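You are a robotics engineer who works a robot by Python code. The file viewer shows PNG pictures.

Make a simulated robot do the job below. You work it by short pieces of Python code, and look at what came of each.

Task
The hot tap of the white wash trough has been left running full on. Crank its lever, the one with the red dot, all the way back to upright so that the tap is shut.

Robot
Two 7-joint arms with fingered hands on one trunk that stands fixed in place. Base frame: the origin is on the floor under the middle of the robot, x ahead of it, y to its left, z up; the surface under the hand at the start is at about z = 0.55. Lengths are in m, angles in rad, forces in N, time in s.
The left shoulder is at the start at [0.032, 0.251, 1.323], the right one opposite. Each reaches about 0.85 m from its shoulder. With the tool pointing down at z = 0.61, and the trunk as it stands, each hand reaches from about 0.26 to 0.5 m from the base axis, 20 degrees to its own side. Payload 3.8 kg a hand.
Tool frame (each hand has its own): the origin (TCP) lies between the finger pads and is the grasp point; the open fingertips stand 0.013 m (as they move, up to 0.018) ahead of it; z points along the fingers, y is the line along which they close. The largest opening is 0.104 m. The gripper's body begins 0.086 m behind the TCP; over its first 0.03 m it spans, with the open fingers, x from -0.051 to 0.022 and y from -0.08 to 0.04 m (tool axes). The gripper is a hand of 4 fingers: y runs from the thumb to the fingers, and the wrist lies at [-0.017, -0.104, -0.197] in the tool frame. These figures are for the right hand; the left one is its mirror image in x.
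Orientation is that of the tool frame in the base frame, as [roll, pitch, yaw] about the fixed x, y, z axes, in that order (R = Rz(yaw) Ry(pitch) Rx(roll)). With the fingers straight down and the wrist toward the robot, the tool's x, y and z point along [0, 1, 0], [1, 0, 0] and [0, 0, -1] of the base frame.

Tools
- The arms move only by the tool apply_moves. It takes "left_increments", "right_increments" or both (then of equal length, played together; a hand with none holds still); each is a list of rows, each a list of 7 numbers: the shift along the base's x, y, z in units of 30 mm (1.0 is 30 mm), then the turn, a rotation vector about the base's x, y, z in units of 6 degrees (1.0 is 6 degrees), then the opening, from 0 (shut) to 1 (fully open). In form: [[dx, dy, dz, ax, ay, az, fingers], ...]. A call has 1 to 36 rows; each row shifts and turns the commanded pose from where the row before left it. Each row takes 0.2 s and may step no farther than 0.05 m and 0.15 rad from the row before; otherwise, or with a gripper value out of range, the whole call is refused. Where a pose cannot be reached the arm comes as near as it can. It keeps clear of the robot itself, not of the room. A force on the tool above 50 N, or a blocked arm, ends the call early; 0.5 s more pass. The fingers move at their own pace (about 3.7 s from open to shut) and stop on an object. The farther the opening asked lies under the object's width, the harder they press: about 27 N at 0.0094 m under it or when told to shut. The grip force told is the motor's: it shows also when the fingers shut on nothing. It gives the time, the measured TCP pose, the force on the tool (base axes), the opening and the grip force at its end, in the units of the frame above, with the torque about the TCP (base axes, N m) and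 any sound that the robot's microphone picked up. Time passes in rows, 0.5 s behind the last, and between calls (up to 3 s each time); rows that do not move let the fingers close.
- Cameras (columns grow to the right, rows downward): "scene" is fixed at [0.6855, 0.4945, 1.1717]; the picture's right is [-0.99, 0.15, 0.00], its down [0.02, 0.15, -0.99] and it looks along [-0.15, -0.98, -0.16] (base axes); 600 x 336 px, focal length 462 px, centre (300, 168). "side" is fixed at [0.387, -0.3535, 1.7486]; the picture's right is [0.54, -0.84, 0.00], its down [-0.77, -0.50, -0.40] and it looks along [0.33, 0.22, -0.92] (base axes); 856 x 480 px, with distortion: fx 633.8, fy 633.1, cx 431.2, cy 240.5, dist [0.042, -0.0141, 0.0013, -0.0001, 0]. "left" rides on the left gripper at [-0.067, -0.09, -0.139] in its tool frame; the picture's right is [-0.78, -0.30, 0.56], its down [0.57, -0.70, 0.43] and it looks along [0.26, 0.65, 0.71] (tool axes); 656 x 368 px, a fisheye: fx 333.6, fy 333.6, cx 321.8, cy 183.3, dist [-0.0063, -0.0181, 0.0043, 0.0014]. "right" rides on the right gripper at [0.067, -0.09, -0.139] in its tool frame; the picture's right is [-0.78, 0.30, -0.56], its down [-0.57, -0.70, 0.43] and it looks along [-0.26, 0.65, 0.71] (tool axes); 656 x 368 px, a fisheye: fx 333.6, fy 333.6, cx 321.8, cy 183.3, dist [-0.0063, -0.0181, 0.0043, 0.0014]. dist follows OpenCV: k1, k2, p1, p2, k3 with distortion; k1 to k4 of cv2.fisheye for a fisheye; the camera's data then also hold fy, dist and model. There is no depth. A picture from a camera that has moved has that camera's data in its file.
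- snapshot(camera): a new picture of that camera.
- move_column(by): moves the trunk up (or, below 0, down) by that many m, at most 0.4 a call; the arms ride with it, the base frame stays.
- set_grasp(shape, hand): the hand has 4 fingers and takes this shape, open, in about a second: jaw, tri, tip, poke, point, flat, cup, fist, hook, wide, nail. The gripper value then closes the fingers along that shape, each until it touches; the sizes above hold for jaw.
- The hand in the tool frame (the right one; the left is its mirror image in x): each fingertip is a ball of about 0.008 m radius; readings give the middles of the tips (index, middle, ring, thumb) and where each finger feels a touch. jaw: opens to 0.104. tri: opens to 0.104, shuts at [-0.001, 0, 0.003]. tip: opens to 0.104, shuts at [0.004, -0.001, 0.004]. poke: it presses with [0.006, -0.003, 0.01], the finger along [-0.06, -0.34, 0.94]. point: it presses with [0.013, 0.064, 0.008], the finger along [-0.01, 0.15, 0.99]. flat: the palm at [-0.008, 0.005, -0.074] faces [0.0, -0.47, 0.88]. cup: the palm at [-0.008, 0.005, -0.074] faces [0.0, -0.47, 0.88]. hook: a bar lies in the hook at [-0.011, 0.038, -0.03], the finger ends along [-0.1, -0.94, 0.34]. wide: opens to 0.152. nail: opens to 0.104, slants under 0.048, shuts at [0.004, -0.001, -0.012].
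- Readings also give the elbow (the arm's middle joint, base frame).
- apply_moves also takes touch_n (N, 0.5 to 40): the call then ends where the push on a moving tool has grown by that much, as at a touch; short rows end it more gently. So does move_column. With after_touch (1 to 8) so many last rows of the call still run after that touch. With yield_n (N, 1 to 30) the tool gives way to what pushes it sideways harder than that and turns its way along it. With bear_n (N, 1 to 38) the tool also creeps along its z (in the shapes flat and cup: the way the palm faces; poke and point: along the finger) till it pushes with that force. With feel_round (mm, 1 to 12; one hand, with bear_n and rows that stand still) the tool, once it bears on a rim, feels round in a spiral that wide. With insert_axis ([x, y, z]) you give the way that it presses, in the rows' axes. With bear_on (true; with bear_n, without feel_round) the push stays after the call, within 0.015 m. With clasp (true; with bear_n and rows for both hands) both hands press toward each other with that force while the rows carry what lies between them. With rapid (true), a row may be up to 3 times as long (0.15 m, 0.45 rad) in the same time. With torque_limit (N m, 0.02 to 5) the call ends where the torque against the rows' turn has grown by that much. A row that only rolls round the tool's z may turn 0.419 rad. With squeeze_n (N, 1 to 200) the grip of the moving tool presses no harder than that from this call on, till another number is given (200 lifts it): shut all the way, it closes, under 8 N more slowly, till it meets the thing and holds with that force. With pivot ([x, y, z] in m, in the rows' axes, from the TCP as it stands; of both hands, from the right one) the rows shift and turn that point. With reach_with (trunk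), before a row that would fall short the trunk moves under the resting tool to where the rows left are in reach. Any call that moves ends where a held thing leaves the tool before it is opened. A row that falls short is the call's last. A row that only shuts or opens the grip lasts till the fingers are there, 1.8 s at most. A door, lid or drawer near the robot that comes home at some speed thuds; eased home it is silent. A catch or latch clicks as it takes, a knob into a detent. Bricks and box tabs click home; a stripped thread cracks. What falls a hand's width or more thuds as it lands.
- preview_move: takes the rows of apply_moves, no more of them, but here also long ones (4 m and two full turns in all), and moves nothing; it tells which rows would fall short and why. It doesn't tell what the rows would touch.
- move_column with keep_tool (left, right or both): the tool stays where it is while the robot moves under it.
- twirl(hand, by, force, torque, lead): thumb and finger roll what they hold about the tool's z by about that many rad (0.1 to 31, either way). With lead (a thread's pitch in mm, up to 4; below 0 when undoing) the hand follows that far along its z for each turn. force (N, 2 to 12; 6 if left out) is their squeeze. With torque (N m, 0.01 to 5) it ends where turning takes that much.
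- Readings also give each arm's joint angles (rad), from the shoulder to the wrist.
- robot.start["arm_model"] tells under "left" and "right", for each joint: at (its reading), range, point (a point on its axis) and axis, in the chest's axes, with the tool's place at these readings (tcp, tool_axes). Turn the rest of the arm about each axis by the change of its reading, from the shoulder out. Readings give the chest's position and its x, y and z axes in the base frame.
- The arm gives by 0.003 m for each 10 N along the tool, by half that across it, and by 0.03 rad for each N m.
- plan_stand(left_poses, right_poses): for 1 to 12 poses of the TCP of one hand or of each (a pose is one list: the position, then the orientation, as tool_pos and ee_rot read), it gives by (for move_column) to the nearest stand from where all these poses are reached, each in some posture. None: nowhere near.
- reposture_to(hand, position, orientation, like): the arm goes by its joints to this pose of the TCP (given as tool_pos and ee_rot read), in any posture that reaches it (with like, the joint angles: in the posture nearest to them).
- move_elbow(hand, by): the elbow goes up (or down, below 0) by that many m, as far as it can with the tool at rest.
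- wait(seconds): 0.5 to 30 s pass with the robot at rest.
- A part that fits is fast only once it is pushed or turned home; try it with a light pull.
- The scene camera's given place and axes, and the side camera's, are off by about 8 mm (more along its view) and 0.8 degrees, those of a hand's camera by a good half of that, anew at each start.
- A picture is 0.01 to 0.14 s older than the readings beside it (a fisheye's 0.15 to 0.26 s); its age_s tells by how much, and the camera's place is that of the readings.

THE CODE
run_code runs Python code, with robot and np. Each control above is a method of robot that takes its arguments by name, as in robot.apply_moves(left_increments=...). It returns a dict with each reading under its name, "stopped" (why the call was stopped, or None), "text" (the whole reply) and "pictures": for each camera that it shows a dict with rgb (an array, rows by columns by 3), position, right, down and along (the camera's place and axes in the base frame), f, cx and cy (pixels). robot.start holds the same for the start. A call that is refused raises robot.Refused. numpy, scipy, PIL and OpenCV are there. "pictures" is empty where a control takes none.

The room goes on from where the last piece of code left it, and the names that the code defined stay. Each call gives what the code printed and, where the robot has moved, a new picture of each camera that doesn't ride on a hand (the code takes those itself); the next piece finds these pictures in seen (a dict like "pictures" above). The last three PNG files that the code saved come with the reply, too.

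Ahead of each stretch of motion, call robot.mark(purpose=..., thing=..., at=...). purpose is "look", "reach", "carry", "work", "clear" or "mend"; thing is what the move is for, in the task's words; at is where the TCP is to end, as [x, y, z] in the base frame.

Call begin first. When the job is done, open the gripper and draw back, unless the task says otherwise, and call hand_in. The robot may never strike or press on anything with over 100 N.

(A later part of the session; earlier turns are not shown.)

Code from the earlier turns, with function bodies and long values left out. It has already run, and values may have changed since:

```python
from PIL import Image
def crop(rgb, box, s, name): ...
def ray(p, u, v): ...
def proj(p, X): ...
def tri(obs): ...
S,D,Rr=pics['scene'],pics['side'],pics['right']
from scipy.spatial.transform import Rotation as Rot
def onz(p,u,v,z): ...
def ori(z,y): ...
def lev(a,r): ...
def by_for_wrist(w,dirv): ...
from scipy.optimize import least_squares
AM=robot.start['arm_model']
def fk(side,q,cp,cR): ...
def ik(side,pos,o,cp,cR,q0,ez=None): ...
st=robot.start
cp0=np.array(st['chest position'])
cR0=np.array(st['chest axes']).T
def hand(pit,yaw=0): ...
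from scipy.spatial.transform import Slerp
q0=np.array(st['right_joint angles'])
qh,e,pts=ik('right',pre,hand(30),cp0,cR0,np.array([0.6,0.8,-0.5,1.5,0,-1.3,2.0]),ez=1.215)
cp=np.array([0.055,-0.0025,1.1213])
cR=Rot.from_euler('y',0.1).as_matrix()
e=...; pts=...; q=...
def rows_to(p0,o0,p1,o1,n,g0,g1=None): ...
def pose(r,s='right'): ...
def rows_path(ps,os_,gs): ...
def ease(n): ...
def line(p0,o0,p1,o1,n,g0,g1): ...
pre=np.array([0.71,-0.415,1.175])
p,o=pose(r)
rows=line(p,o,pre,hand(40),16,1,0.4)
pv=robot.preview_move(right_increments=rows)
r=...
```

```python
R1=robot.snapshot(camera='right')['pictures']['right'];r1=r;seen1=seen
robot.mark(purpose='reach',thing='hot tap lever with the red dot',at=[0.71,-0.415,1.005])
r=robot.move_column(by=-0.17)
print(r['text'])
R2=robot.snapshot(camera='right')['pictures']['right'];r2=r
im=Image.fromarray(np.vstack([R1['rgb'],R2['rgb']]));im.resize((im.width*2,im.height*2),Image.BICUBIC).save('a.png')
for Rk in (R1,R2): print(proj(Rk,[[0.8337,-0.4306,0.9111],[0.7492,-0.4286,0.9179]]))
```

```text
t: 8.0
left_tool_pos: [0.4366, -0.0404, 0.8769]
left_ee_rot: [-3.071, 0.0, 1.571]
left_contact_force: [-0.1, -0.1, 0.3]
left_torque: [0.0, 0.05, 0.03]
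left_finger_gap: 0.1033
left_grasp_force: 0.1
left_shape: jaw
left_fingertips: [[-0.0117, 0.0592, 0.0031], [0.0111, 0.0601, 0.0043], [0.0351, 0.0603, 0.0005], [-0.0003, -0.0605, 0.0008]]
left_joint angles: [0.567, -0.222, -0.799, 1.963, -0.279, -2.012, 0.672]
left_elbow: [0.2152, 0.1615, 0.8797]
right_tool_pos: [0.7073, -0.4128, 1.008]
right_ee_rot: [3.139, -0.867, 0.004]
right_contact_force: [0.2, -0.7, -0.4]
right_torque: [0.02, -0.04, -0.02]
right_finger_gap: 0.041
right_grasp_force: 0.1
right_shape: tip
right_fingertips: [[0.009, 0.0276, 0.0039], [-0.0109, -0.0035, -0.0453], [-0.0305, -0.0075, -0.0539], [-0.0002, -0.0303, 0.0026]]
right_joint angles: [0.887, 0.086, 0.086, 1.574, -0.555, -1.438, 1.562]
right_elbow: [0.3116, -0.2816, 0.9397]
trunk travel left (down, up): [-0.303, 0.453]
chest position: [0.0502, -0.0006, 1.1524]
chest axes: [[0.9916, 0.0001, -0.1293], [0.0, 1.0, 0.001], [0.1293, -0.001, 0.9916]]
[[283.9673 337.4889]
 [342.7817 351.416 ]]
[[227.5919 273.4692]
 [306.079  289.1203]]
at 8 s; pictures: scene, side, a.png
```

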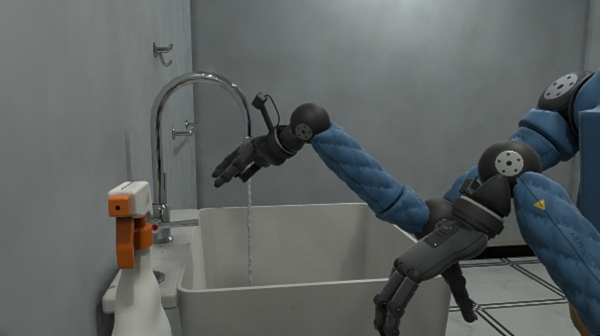

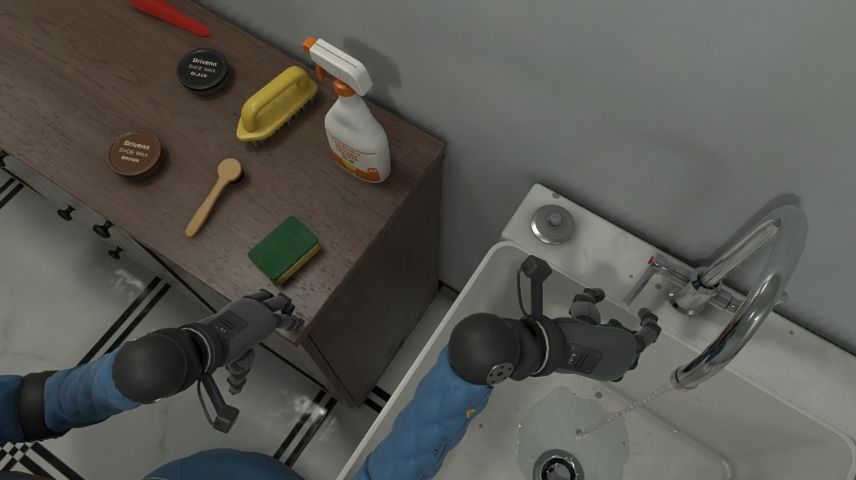

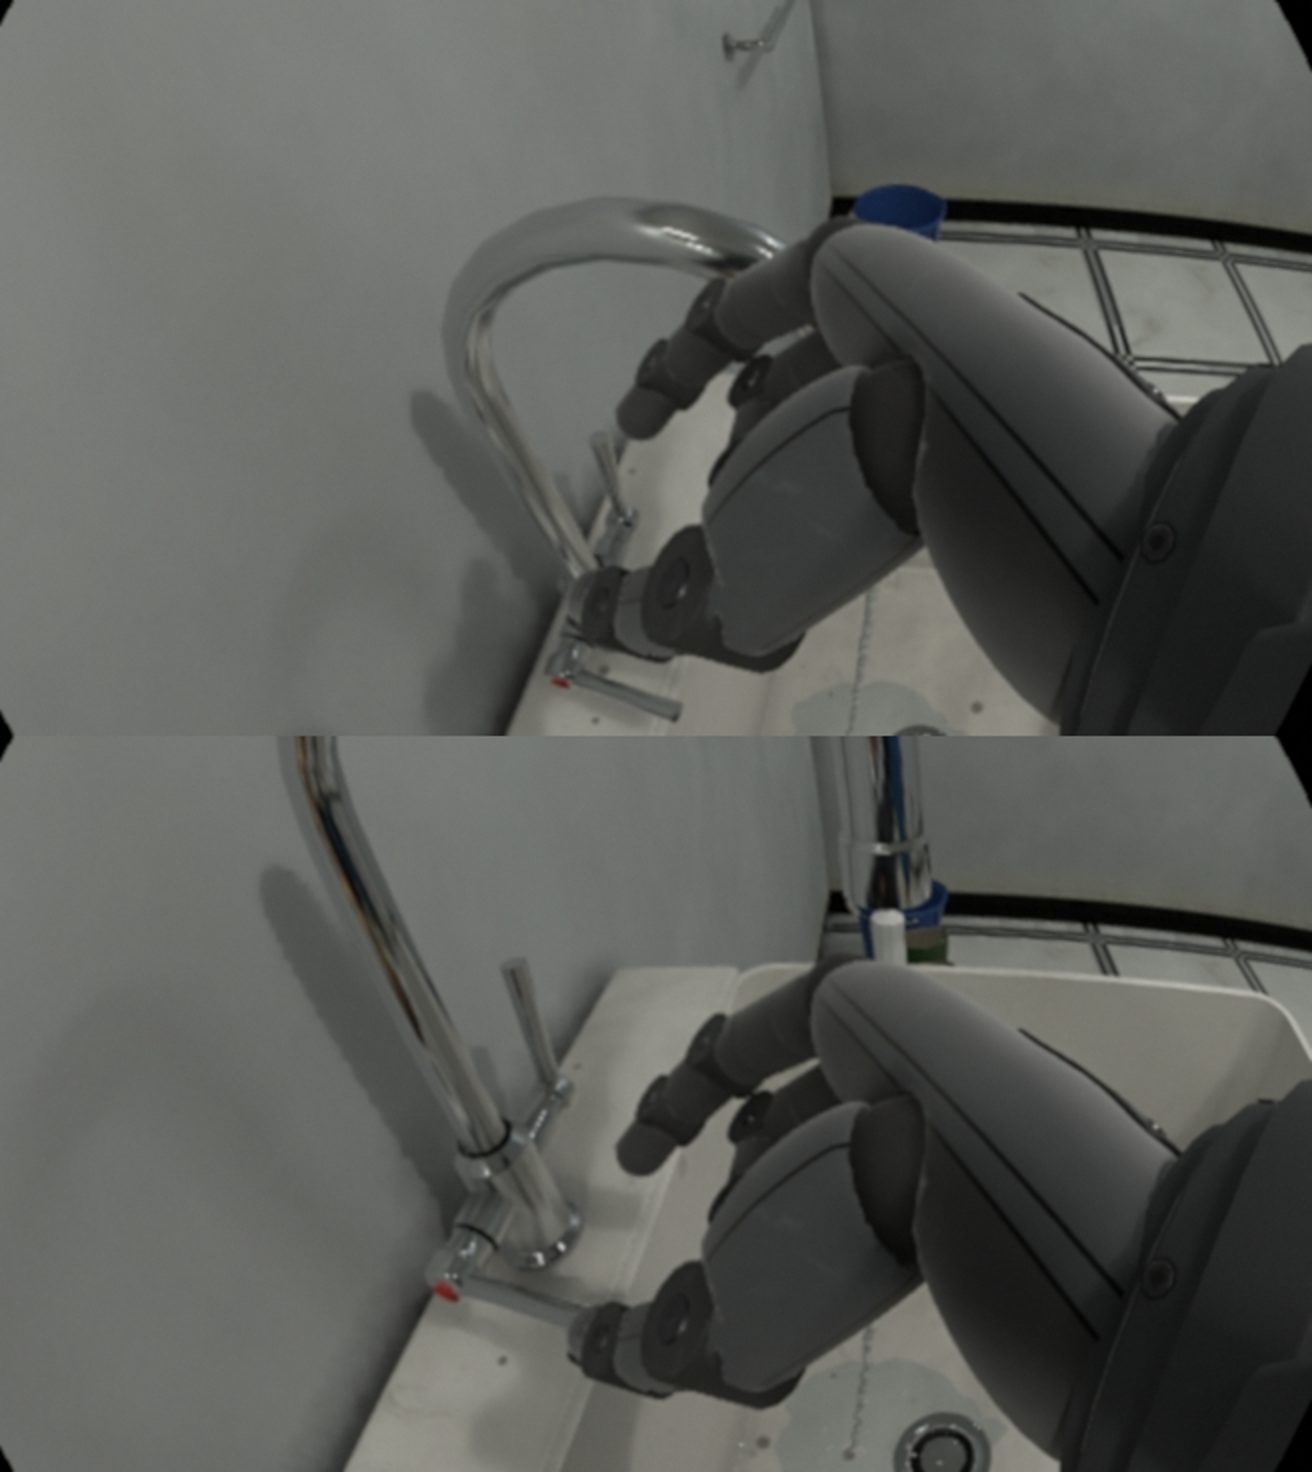

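```python
seen2=seen
def redc(p,u,v,w=8):
    a=p['rgb'].astype(float);u0,v0=int(u)-w,int(v)-w
    s=a[v0:v0+2*w+1,u0:u0+2*w+1];m=(s[...,0]-s[...,1]);m=np.clip(m-0.4*m.max(),0,None)
    yy,xx=np.mgrid[:m.shape[0],:m.shape[1]]
    return (u0+(m*xx).sum()/m.sum()+.5,v0+(m*yy).sum()/m.sum()+.5)
print(redc(R1,280,341),redc(R2,223,278),redc(Rr,325,80),redc(D,650,260),redc(S,155.5,227,2))
from PIL import ImageDraw
def over(p,box,s,pts):
    im=Image.fromarray(p['rgb']).crop(box);im=im.resize((im.width*s,im.height*s),Image.BICUBIC);d=ImageDraw.Draw(im)
    for u,v in proj(p,pts):
        x,y=(u-box[0])*s,(v-box[1])*s;d.ellipse([x-3,y-3,x+3,y+3],fill=(0,255,0))
    return im
def tips(r):
    p,o=pose(r);return p+o.apply(np.array(r['right_fingertips']))[[0,3]]
LP=[[0.8337,-0.4306,0.9111],[0.7492,-0.4286,0.9179]]
over(R1,(260,180,360,368),7,np.vstack([LP,tips(r1)])).save('a.png')
over(R2,(200,100,350,330),6,np.vstack([LP,tips(r2)])).save('b.png')
i1=over(seen2['side'],(570,240,690,360),7,np.vstack([LP,tips(r2)]));i2=over(seen2['scene'],(140,130,260,250),7,np.vstack([LP,tips(r2)]))
Image.fromarray(np.hstack([np.array(i1),np.array(i2)])).save('c.png')
```

```text
(np.float64(280.34453441295545), np.float64(341.5927125506073)) (np.float64(222.6087589309341), np.float64(277.91042603863457)) (np.float64(325.14285714285717), np.float64(79.86428571428571)) (np.float64(650.8029475982532), np.float64(260.4415938864629)) (np.float64(155.00080411707944), np.float64(227.12721132196847))
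at 8 s; pictures: a.png, b.png, c.png
```

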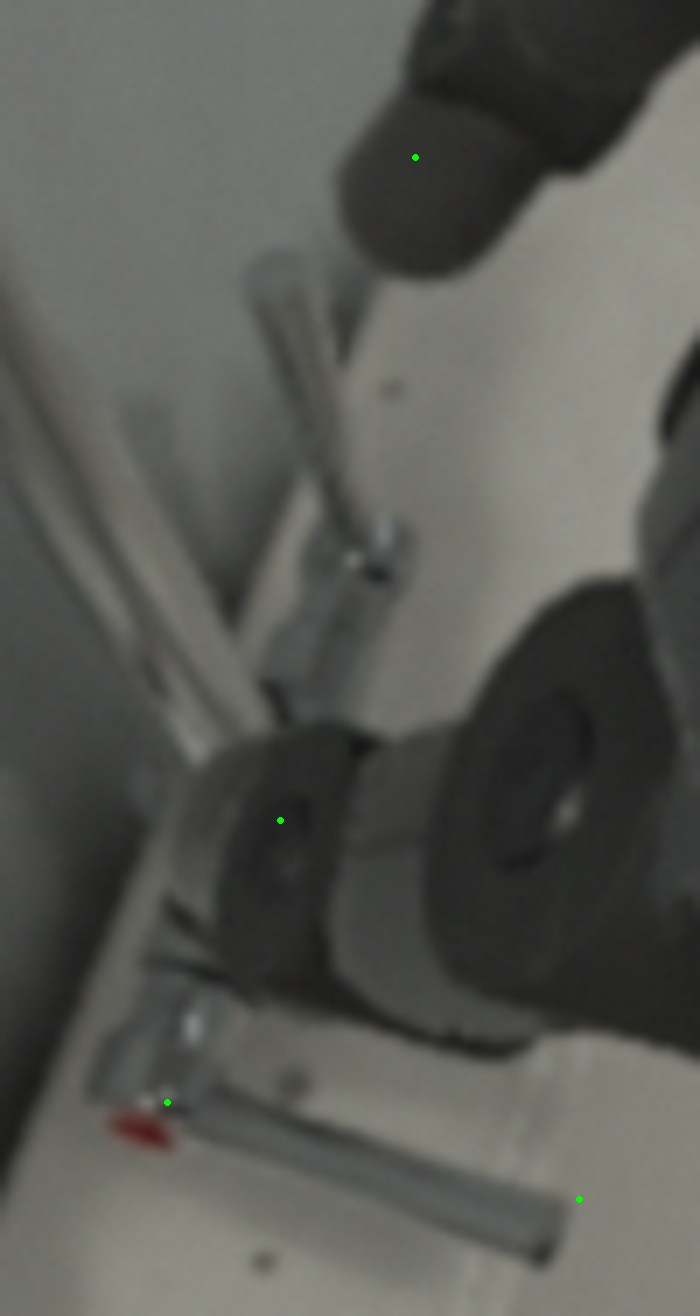

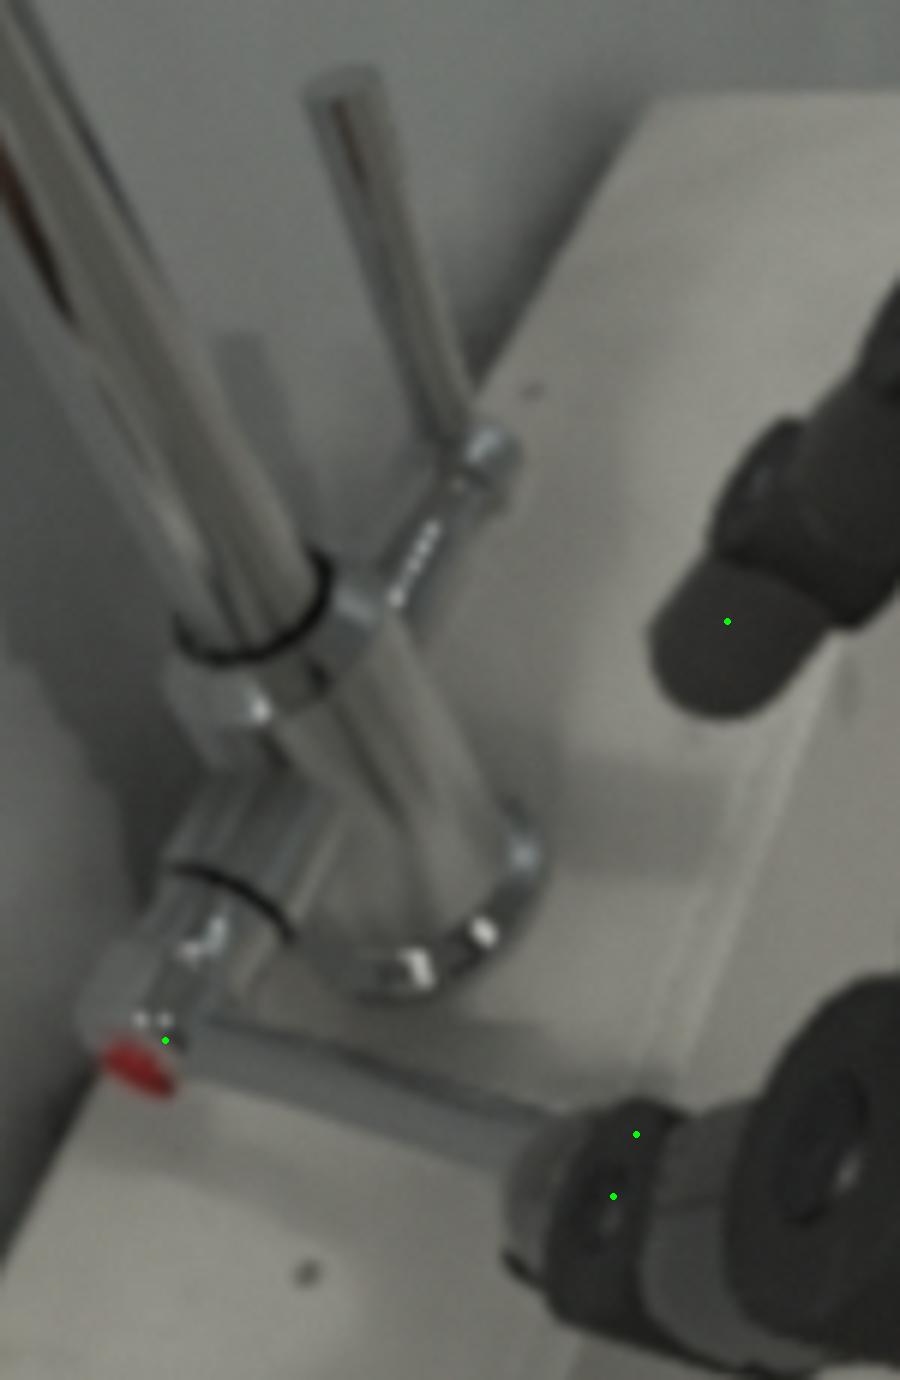

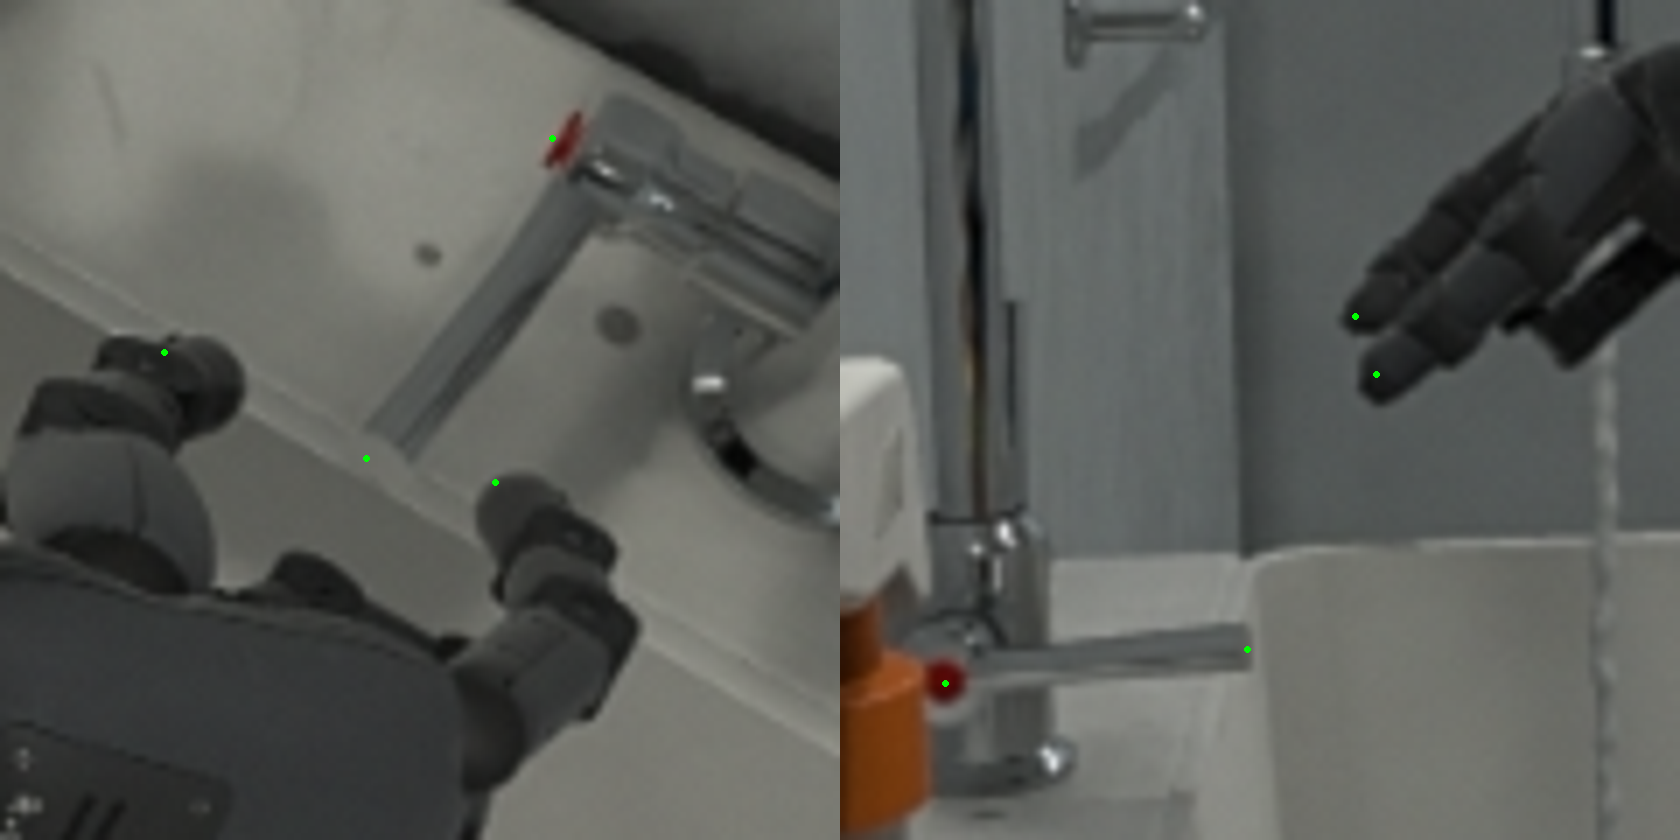

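```python
obs={
'dot':[('S',S,155.0,227.1),('D',D,650.8,260.3),('R',Rr,325.15,79.9),('R',R1,280.3,341.6),('R',R2,222.7,278.0)],
'tip':[('S',S,198.5,222.5),('D',D,624.2,305.5),('R',Rr,311.9,100.6),('R',R1,339.3,356.4)],
'cold':[('R',R1,299.6,218.9),('R',R2,256.8,114.2),('D',D,783.3,295.8),('S',S,162.3,173)],
'A':[('D',D,631.1,276.3),('R',R1,297.7,360.3),('R',R2,251.3,312.2),('R',Rr,305,96.9)],
'B':[('D',D,658.3,286.4),('R',R1,301.9,335),('R',Rr,322.25,107.25),('S',S,161,246.4)],
'C':[('D',D,791.3,332.8),('R',R1,316,235.4),('R',R2,288.7,165)]}
obs['A'].append(('S',S,162.6,252.4))
T2=tips(r2)
known=[('D',D,644.3,313.6,T2[0]),('D',D,598.6,294.6,T2[1]),('S',S,215,174.3,T2[0]),('S',S,217.7,184.3,T2[1]),('R',R2,320.3,208.1,T2[0])]
def corr(p,e):
    Rm=np.array([p['right'],p['down'],p['along']]).T;q=dict(p)
    q['position']=p['position']+Rm@e[:3];R2_=Rm@Rot.from_rotvec(e[3:]).as_matrix()
    q['right'],q['down'],q['along']=R2_.T;return q
def bundle(obs,known):
    names=list(obs);x0=np.concatenate([np.zeros(18)]+[tri([(p,u,v) for c,p,u,v in obs[n]])[0] for n in names])
    def f(x):
        E=dict(S=x[:6],D=x[6:12],R=x[12:18]);out=[]
        for c,k in (('S',1),('D',1),('R',.55)): out+=list(E[c]/(k*np.array([.005,.005,.009,.009,.009,.009])))
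        for i,n in enumerate(names):
            for c,p,u,v in obs[n]: out+=list((proj(corr(p,E[c]),x[18+3*i:21+3*i])[0]-[u,v])/0.6)
        for c,p,u,v,X in known: out+=list((proj(corr(p,E[c]),X)[0]-[u,v])/(1.5 if c=='R' else 0.8))
        return np.array(out)
    s=least_squares(f,x0,x_scale=0.01,diff_step=None);x=s.x;sd=np.sqrt(np.diag(np.linalg.inv(s.jac.T@s.jac)))
    print('cost',s.cost,'max',abs(s.fun).max())
    for i,n in enumerate(names):print(n,x[18+3*i:21+3*i],sd[18+3*i:21+3*i])
    return dict(S=x[:6],D=x[6:12],R=x[12:18]),{n:x[18+3*i:21+3*i] for i,n in enumerate(names)}
E,X=bundle(obs,known);print(E)
# lever root centre line
print('root',onz(corr(D,E['D']),570+570/7,240+205/7,X['dot'][2]+.001),onz(corr(R2,E['R']),200+205/6,100+1045/6,X['dot'][2]+.001))
```

```text
cost 6.966680881511927 max 1.1768508496240315
dot [ 0.8353 -0.4252  0.9144] [0.0012 0.001  0.0016]
tip [ 0.7508 -0.423   0.9204] [0.001  0.0009 0.0016]
cold [ 0.8365 -0.5743  0.9958] [0.0011 0.0014 0.0016]
A [ 0.8223 -0.4165  0.864 ] [0.0012 0.001  0.0018]
B [ 0.8303 -0.4567  0.8633] [0.0013 0.0011 0.0019]
C [ 0.8693 -0.6427  0.8629] [0.0018 0.0022 0.003 ]
{'S': array([-0.0019, -0.0026,  0.0036, -0.0036, -0.0011,  0.0017]), 'D': array([-0.0024, -0.0027, -0.0042,  0.0033, -0.0049, -0.0003]), 'R': array([-0.0001, -0.0018, -0.0036,  0.0048,  0.0017, -0.0013])}
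root [ 0.8224 -0.4317  0.9154] [ 0.8247 -0.4318  0.9154]
at 8 s; pictures: none, as the robot has not moved
```

```python
H=np.array([0.8355,-0.4248,0.9144]);RG=0.070;PC=np.array([0.004,-0.001,0.004])
def arcpose(a):
    o=hand(40-20*(a-4)/86);return lev(a,RG)-o.apply(PC),o
def arc(angs,g):
    P_=[arcpose(a) for a in angs];return rows_path([x[0] for x in P_],[x[1] for x in P_],[g]*len(P_))
p,o=pose(r)
rows=line(p,o,*arcpose(4),9,0.4,0.3)
pv=robot.preview_move(right_increments=rows+arc(np.linspace(4,96,16),0.3));print(pv['text'])
if 'every row is in reach' in pv['text']:
    robot.mark(purpose='reach',thing='hot tap lever with the red dot',at=arcpose(4)[0].tolist())
    r=robot.apply_moves(right_increments=rows);print(r['text']);print('aim',arcpose(4)[0])
    R3=robot.snapshot(camera='right')['pictures']['right'];r3=r
    def views(r,extra):
        pk={c:robot.snapshot(camera=c)['pictures'][c] for c in ('right','side','scene')}
        pts=np.vstack([extra,tips(r)])
        over(corr(pk['right'],E['R']),(130,60,450,368),4,pts).save('a.png')
        i1=over(corr(pk['side'],E['D']),(580,220,700,340),7,pts);i2=over(corr(pk['scene'],E['S']),(130,140,250,260),7,pts)
        Image.fromarray(np.hstack([np.array(i1),np.array(i2)])).save('b.png');return pk
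    pk3=views(r,[X['dot'],X['tip'],lev(4,RG)])
```

```text
every row is in reach
right fingertips at the last pose, as now bent (base frame): [[0.845, -0.454, 0.987], [0.793, -0.424, 0.983], [0.778, -0.42, 0.968], [0.842, -0.397, 0.978]]
t: 10.3
left_tool_pos: [0.4378, -0.0394, 0.8767]
left_ee_rot: [-3.068, 0.0, 1.572]
left_contact_force: [0.0, -0.1, -0.3]
left_torque: [0.01, 0.0, -0.04]
left_finger_gap: 0.1033
left_grasp_force: 0.1
left_shape: jaw
left_fingertips: [[-0.0117, 0.0592, 0.0031], [0.0111, 0.0601, 0.0043], [0.0351, 0.0603, 0.0005], [-0.0003, -0.0605, 0.0008]]
left_joint angles: [0.567, -0.22, -0.798, 1.963, -0.278, -2.011, 0.672]
left_elbow: [0.2152, 0.1615, 0.8797]
right_tool_pos: [0.7614, -0.4267, 0.9162]
right_ee_rot: [3.138, -0.872, 0.004]
right_contact_force: [0.1, 0.6, 0.1]
right_torque: [0.01, 0.0, 0.02]
right_finger_gap: 0.0277
right_grasp_force: 0.0
right_shape: tip
right_fingertips: [[0.0095, 0.0204, 0.0057], [-0.011, -0.0037, -0.0471], [-0.0304, -0.0062, -0.0545], [-0.0004, -0.0237, 0.0027]]
right_joint angles: [0.904, 0.209, -0.091, 1.192, -0.482, -1.189, 1.883]
right_elbow: [0.3094, -0.3118, 0.9471]
right joints allow a turn about the tool's z of: [1.396, -2.967]
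trunk travel left (down, up): [-0.303, 0.453]
chest position: [0.052, -0.0013, 1.1524]
chest axes: [[0.9915, 0.0001, -0.1299], [0.0, 1.0, 0.0011], [0.1299, -0.001, 0.9915]]
aim [ 0.76   -0.4258  0.9188]
at 10 s; pictures: scene, side, a.png, b.png
```

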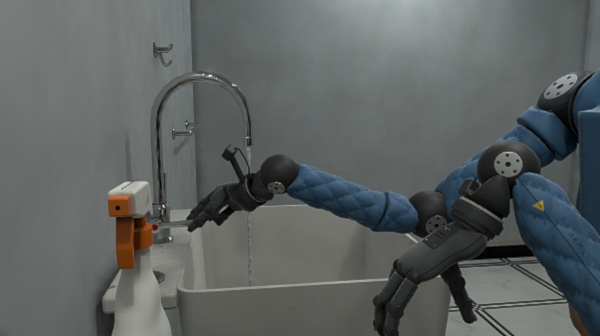

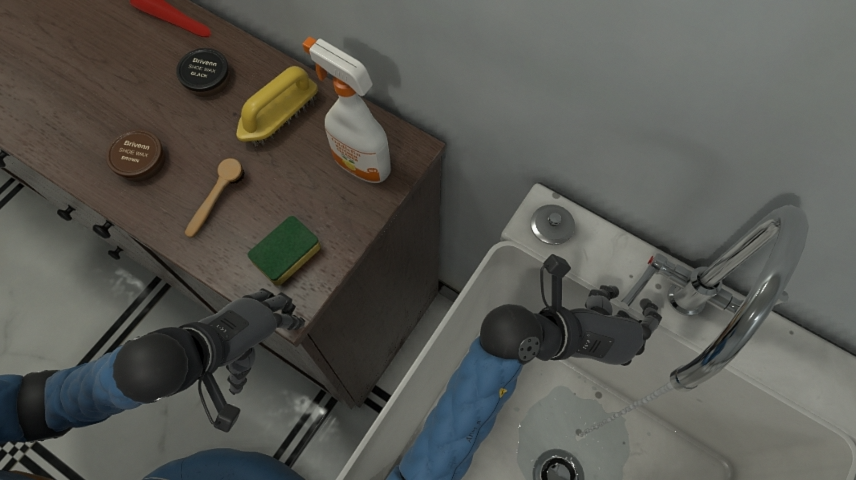

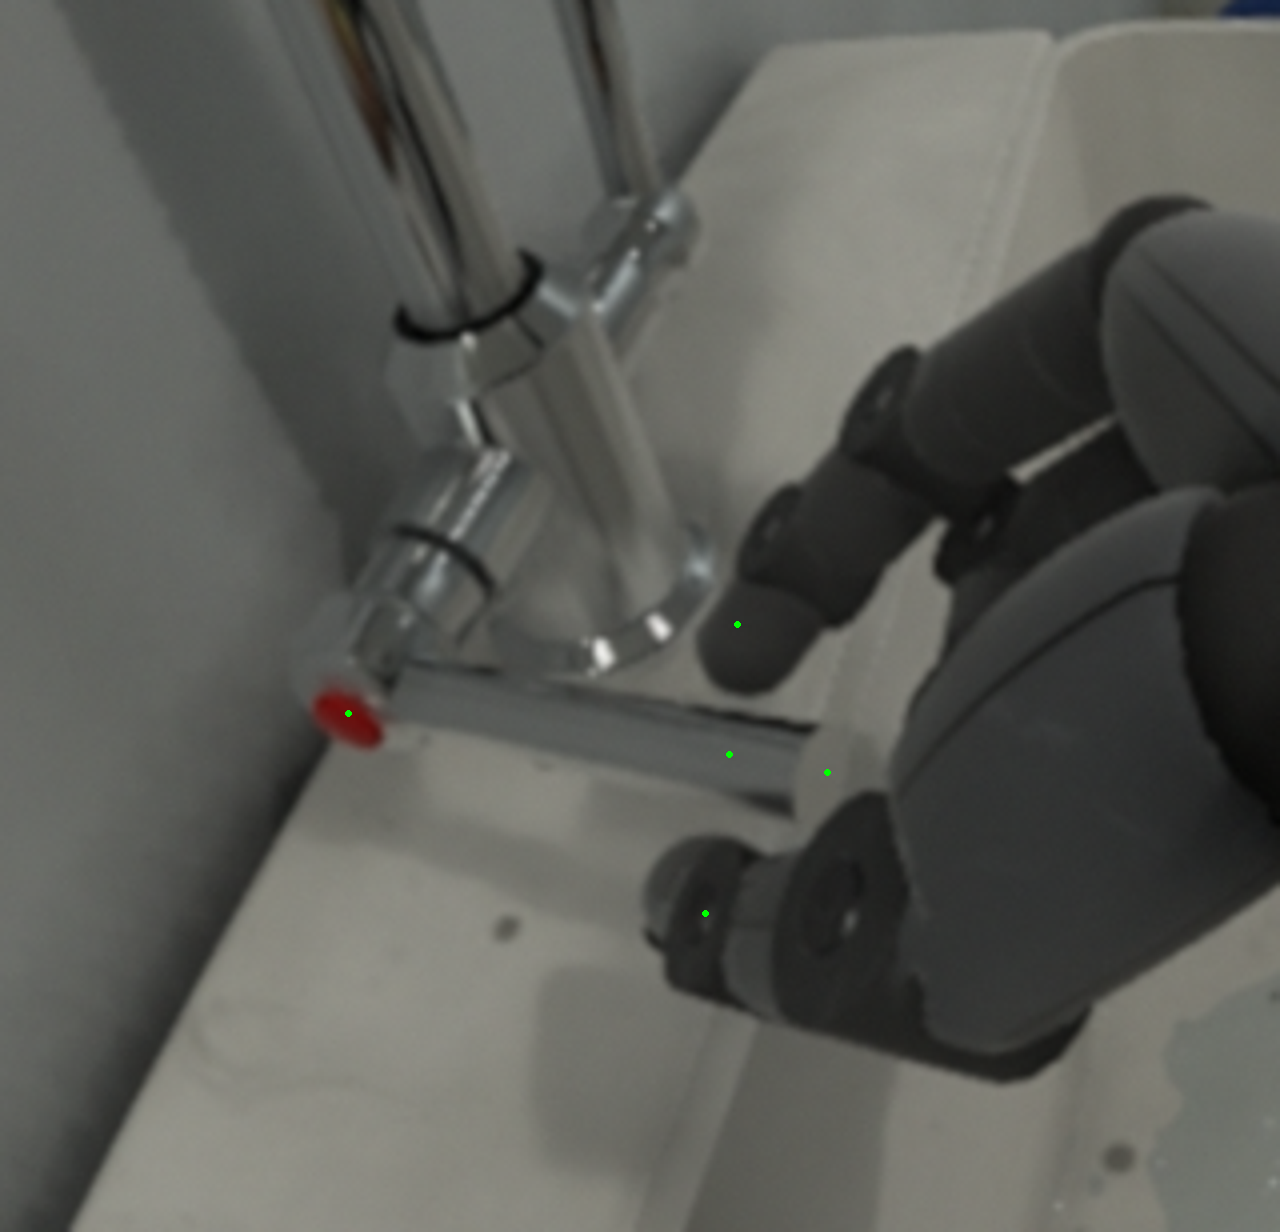

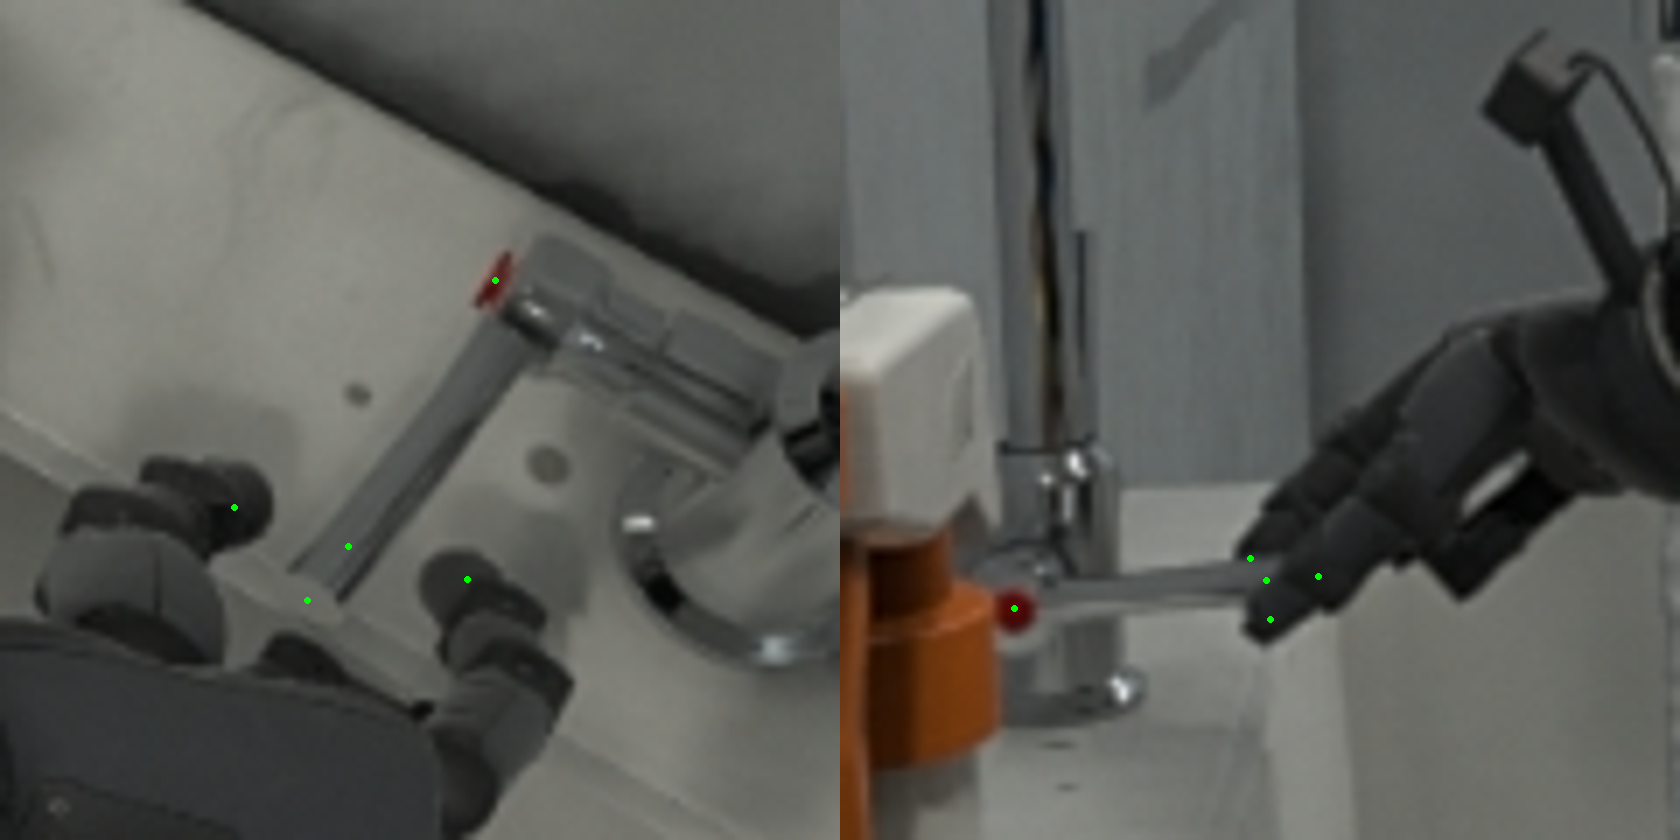

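```python
rows=[[0,0,0.025,0,0,0,0.2],[0,0,0.025,0,0,0,0.1],[0,0,0,0,0,0,0.0]]
r=robot.apply_moves(right_increments=rows,squeeze_n=18);print(r['text'][r['text'].find('right_tool_pos'):],r['stopped']);print(tips(r))
pk4=views(r,[X['dot'],X['tip'],lev(4,RG)])
```

```text
right_tool_pos: [0.7622, -0.427, 0.9191]
right_ee_rot: [3.138, -0.873, 0.0]
right_contact_force: [2.5, 2.1, 2.1]
right_torque: [0.05, -0.03, -0.14]
right_finger_gap: 0.011
right_grasp_force: 18.2
right_shape: tip
right_fingertips: [[0.0084, 0.0094, 0.0033], [-0.011, -0.0033, -0.052], [-0.0294, -0.007, -0.0599], [-0.0009, -0.0127, 0.0032]]
right_touch: [[0.0059, 0.005, 0.0051], -, -, [-0.0016, -0.007, 0.0021]]
right_joint angles: [0.908, 0.209, -0.089, 1.192, -0.483, -1.194, 1.883]
right_elbow: [0.3101, -0.3149, 0.9488]
right joints allow a turn about the tool's z of: [1.396, -2.967]
trunk travel left (down, up): [-0.303, 0.453]
chest position: [0.052, -0.001, 1.1524]
chest axes: [[0.9915, 0.0002, -0.1298], [-0.0001, 1.0, 0.0008], [0.1298, -0.0008, 0.9915]] None
[[ 0.7701 -0.4364  0.9234]
 [ 0.7641 -0.4143  0.9163]]
at 12 s; pictures: scene, side, a.png, b.png
```

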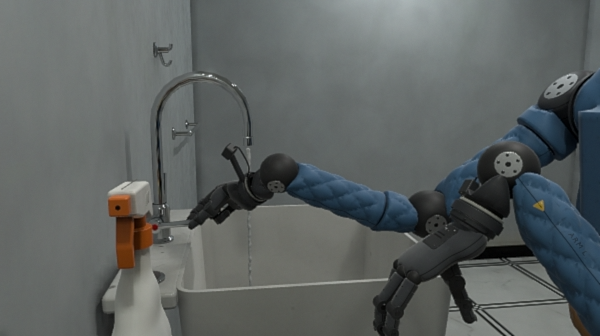

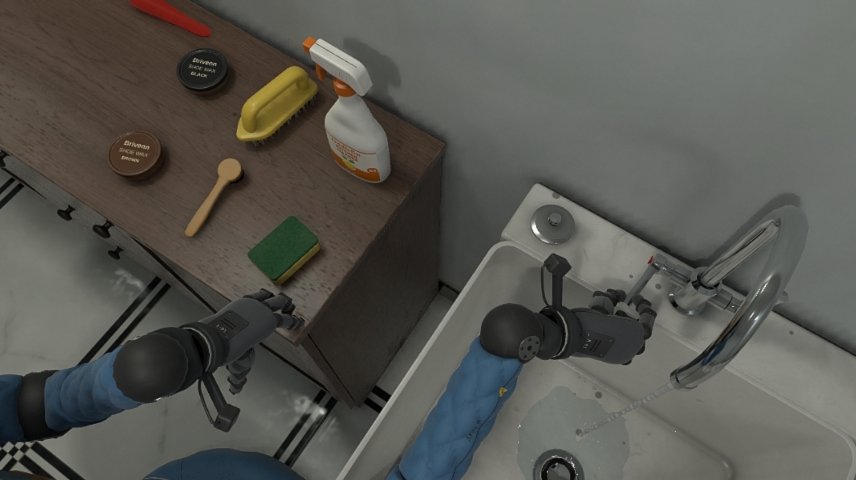

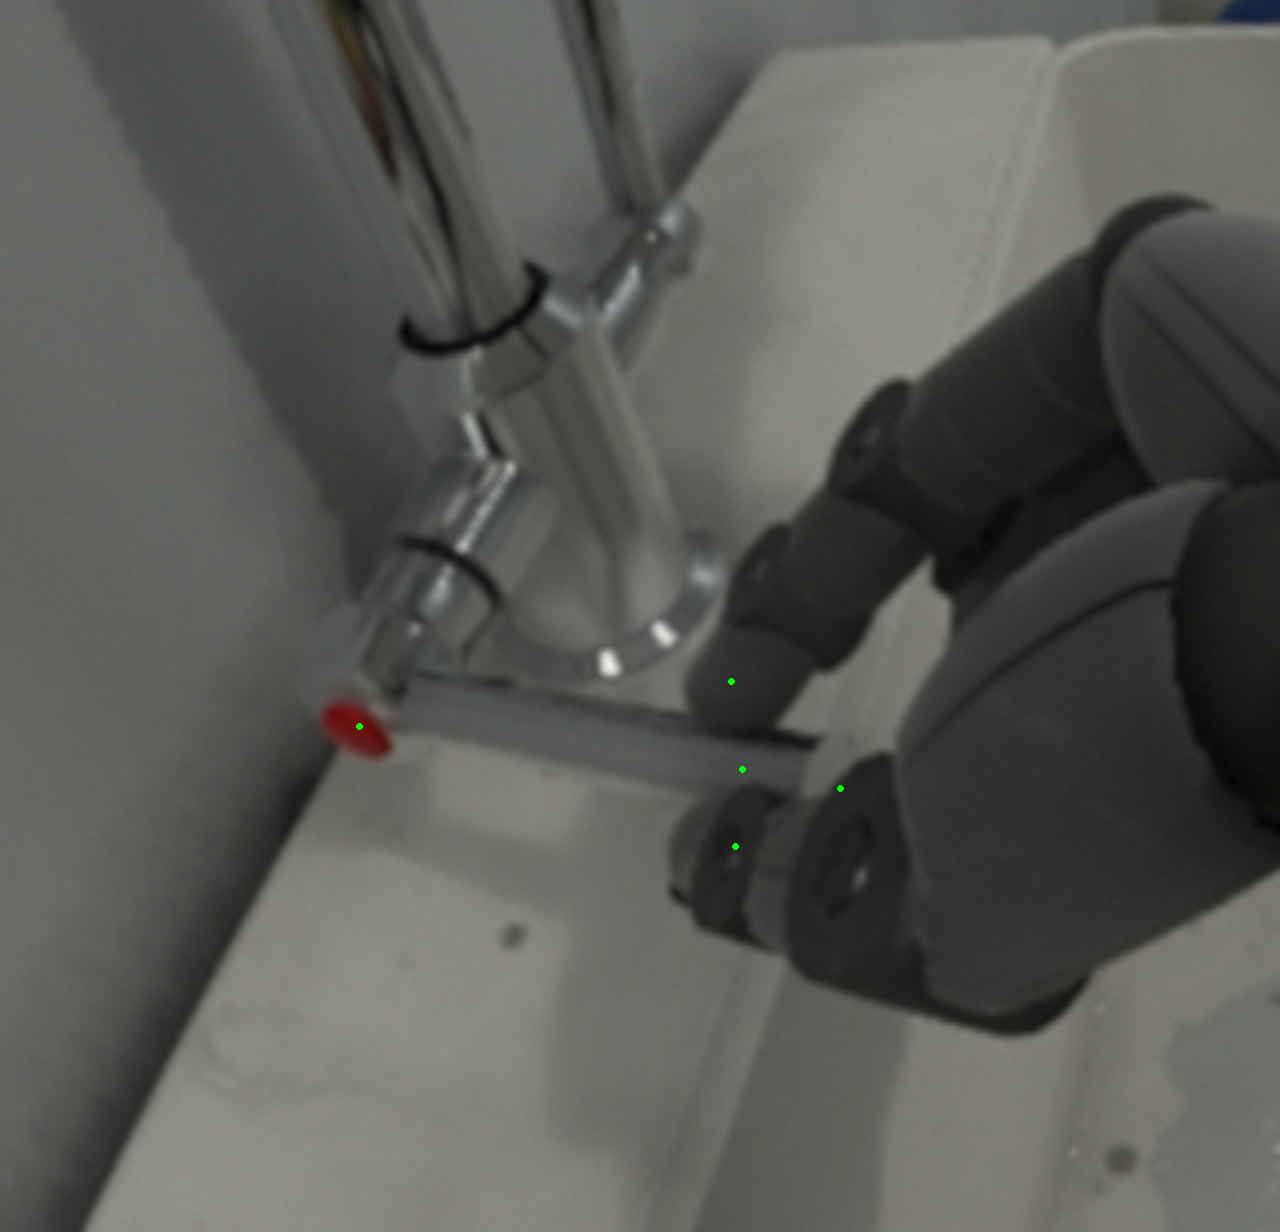

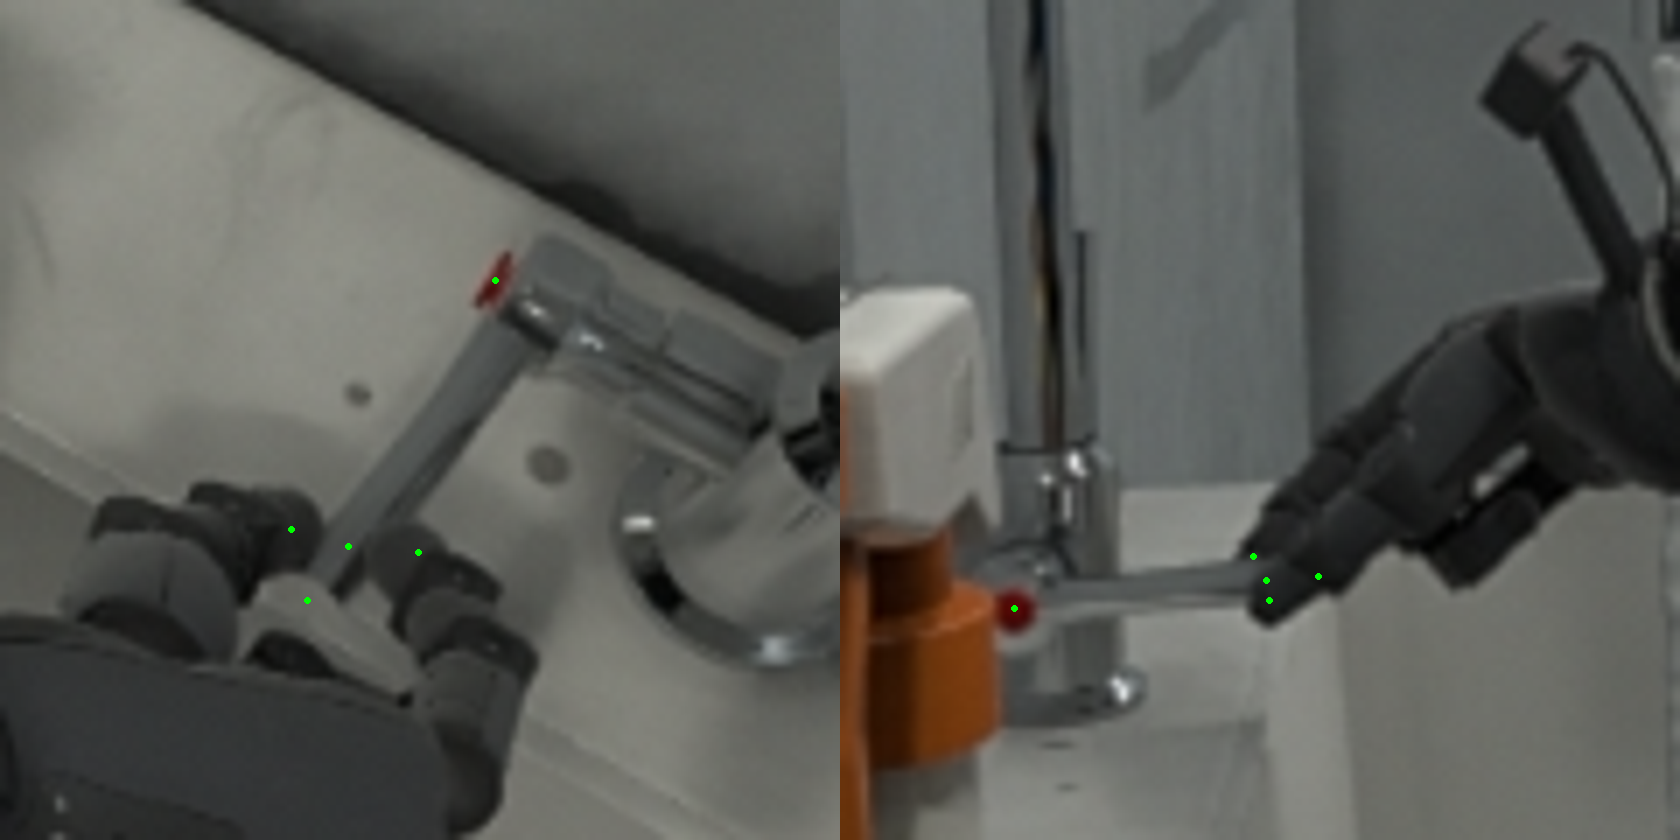

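```python
RG=0.0686
def ang(r):
    m=tips(r).mean(0)-H;return np.degrees(np.arctan2(m[2],-m[0])),np.hypot(m[0],m[2])
robot.mark(purpose='work',thing='hot tap lever with the red dot',at=arcpose(90)[0].tolist())
r=robot.apply_moves(right_increments=arc(np.linspace(4.5,80,20),0.0),touch_n=20)
print(r['text']);print(r['stopped'],tips(r),ang(r))
pk5=views(r,[X['dot'],lev(80,0.085),lev(90,0.085)])
```

```text
t: 13.3
left_tool_pos: [0.4379, -0.0396, 0.8765]
left_ee_rot: [-3.068, 0.0, 1.57]
left_contact_force: [-1.0, 0.1, -0.3]
left_torque: [0.01, -0.05, 0.02]
left_finger_gap: 0.1033
left_grasp_force: 0.0
left_shape: jaw
left_fingertips: [[-0.0117, 0.0592, 0.0031], [0.0111, 0.0601, 0.0043], [0.0351, 0.0603, 0.0005], [-0.0003, -0.0605, 0.0008]]
left_joint angles: [0.567, -0.222, -0.798, 1.962, -0.278, -2.011, 0.672]
left_elbow: [0.2152, 0.1615, 0.8797]
right_tool_pos: [0.7646, -0.4282, 0.9332]
right_ee_rot: [-3.139, -0.932, -0.006]
right_contact_force: [0.5, -0.3, 0.8]
right_torque: [0.0, 0.03, -0.02]
right_finger_gap: 0.0058
right_grasp_force: 0.0
right_shape: tip
right_fingertips: [[0.0069, 0.0065, 0.004], [-0.0107, -0.004, -0.0531], [-0.0301, -0.0061, -0.0609], [-0.0002, -0.0104, 0.0019]]
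right_joint angles: [0.901, 0.211, -0.079, 1.225, -0.492, -1.169, 1.904]
right_elbow: [0.3075, -0.3174, 0.9434]
right joints allow a turn about the tool's z of: [1.571, -3.142]
trunk travel left (down, up): [-0.303, 0.453]
chest position: [0.052, -0.0014, 1.1523]
chest axes: [[0.9915, 0.0, -0.1299], [0.0002, 1.0, 0.0011], [0.1299, -0.0011, 0.9915]]
stopped in row 4 (right hand): the held thing left the tool; the commanded pose is now the measured one
stopped in row 4 (right hand): the held thing left the tool; the commanded pose is now the measured one [[ 0.7719 -0.4347  0.9363]
 [ 0.766  -0.4178  0.9319]] (np.float64(16.521735709048855), np.float64(0.06939178248501644))
at 13 s; pictures: scene, side, a.png, b.png
```

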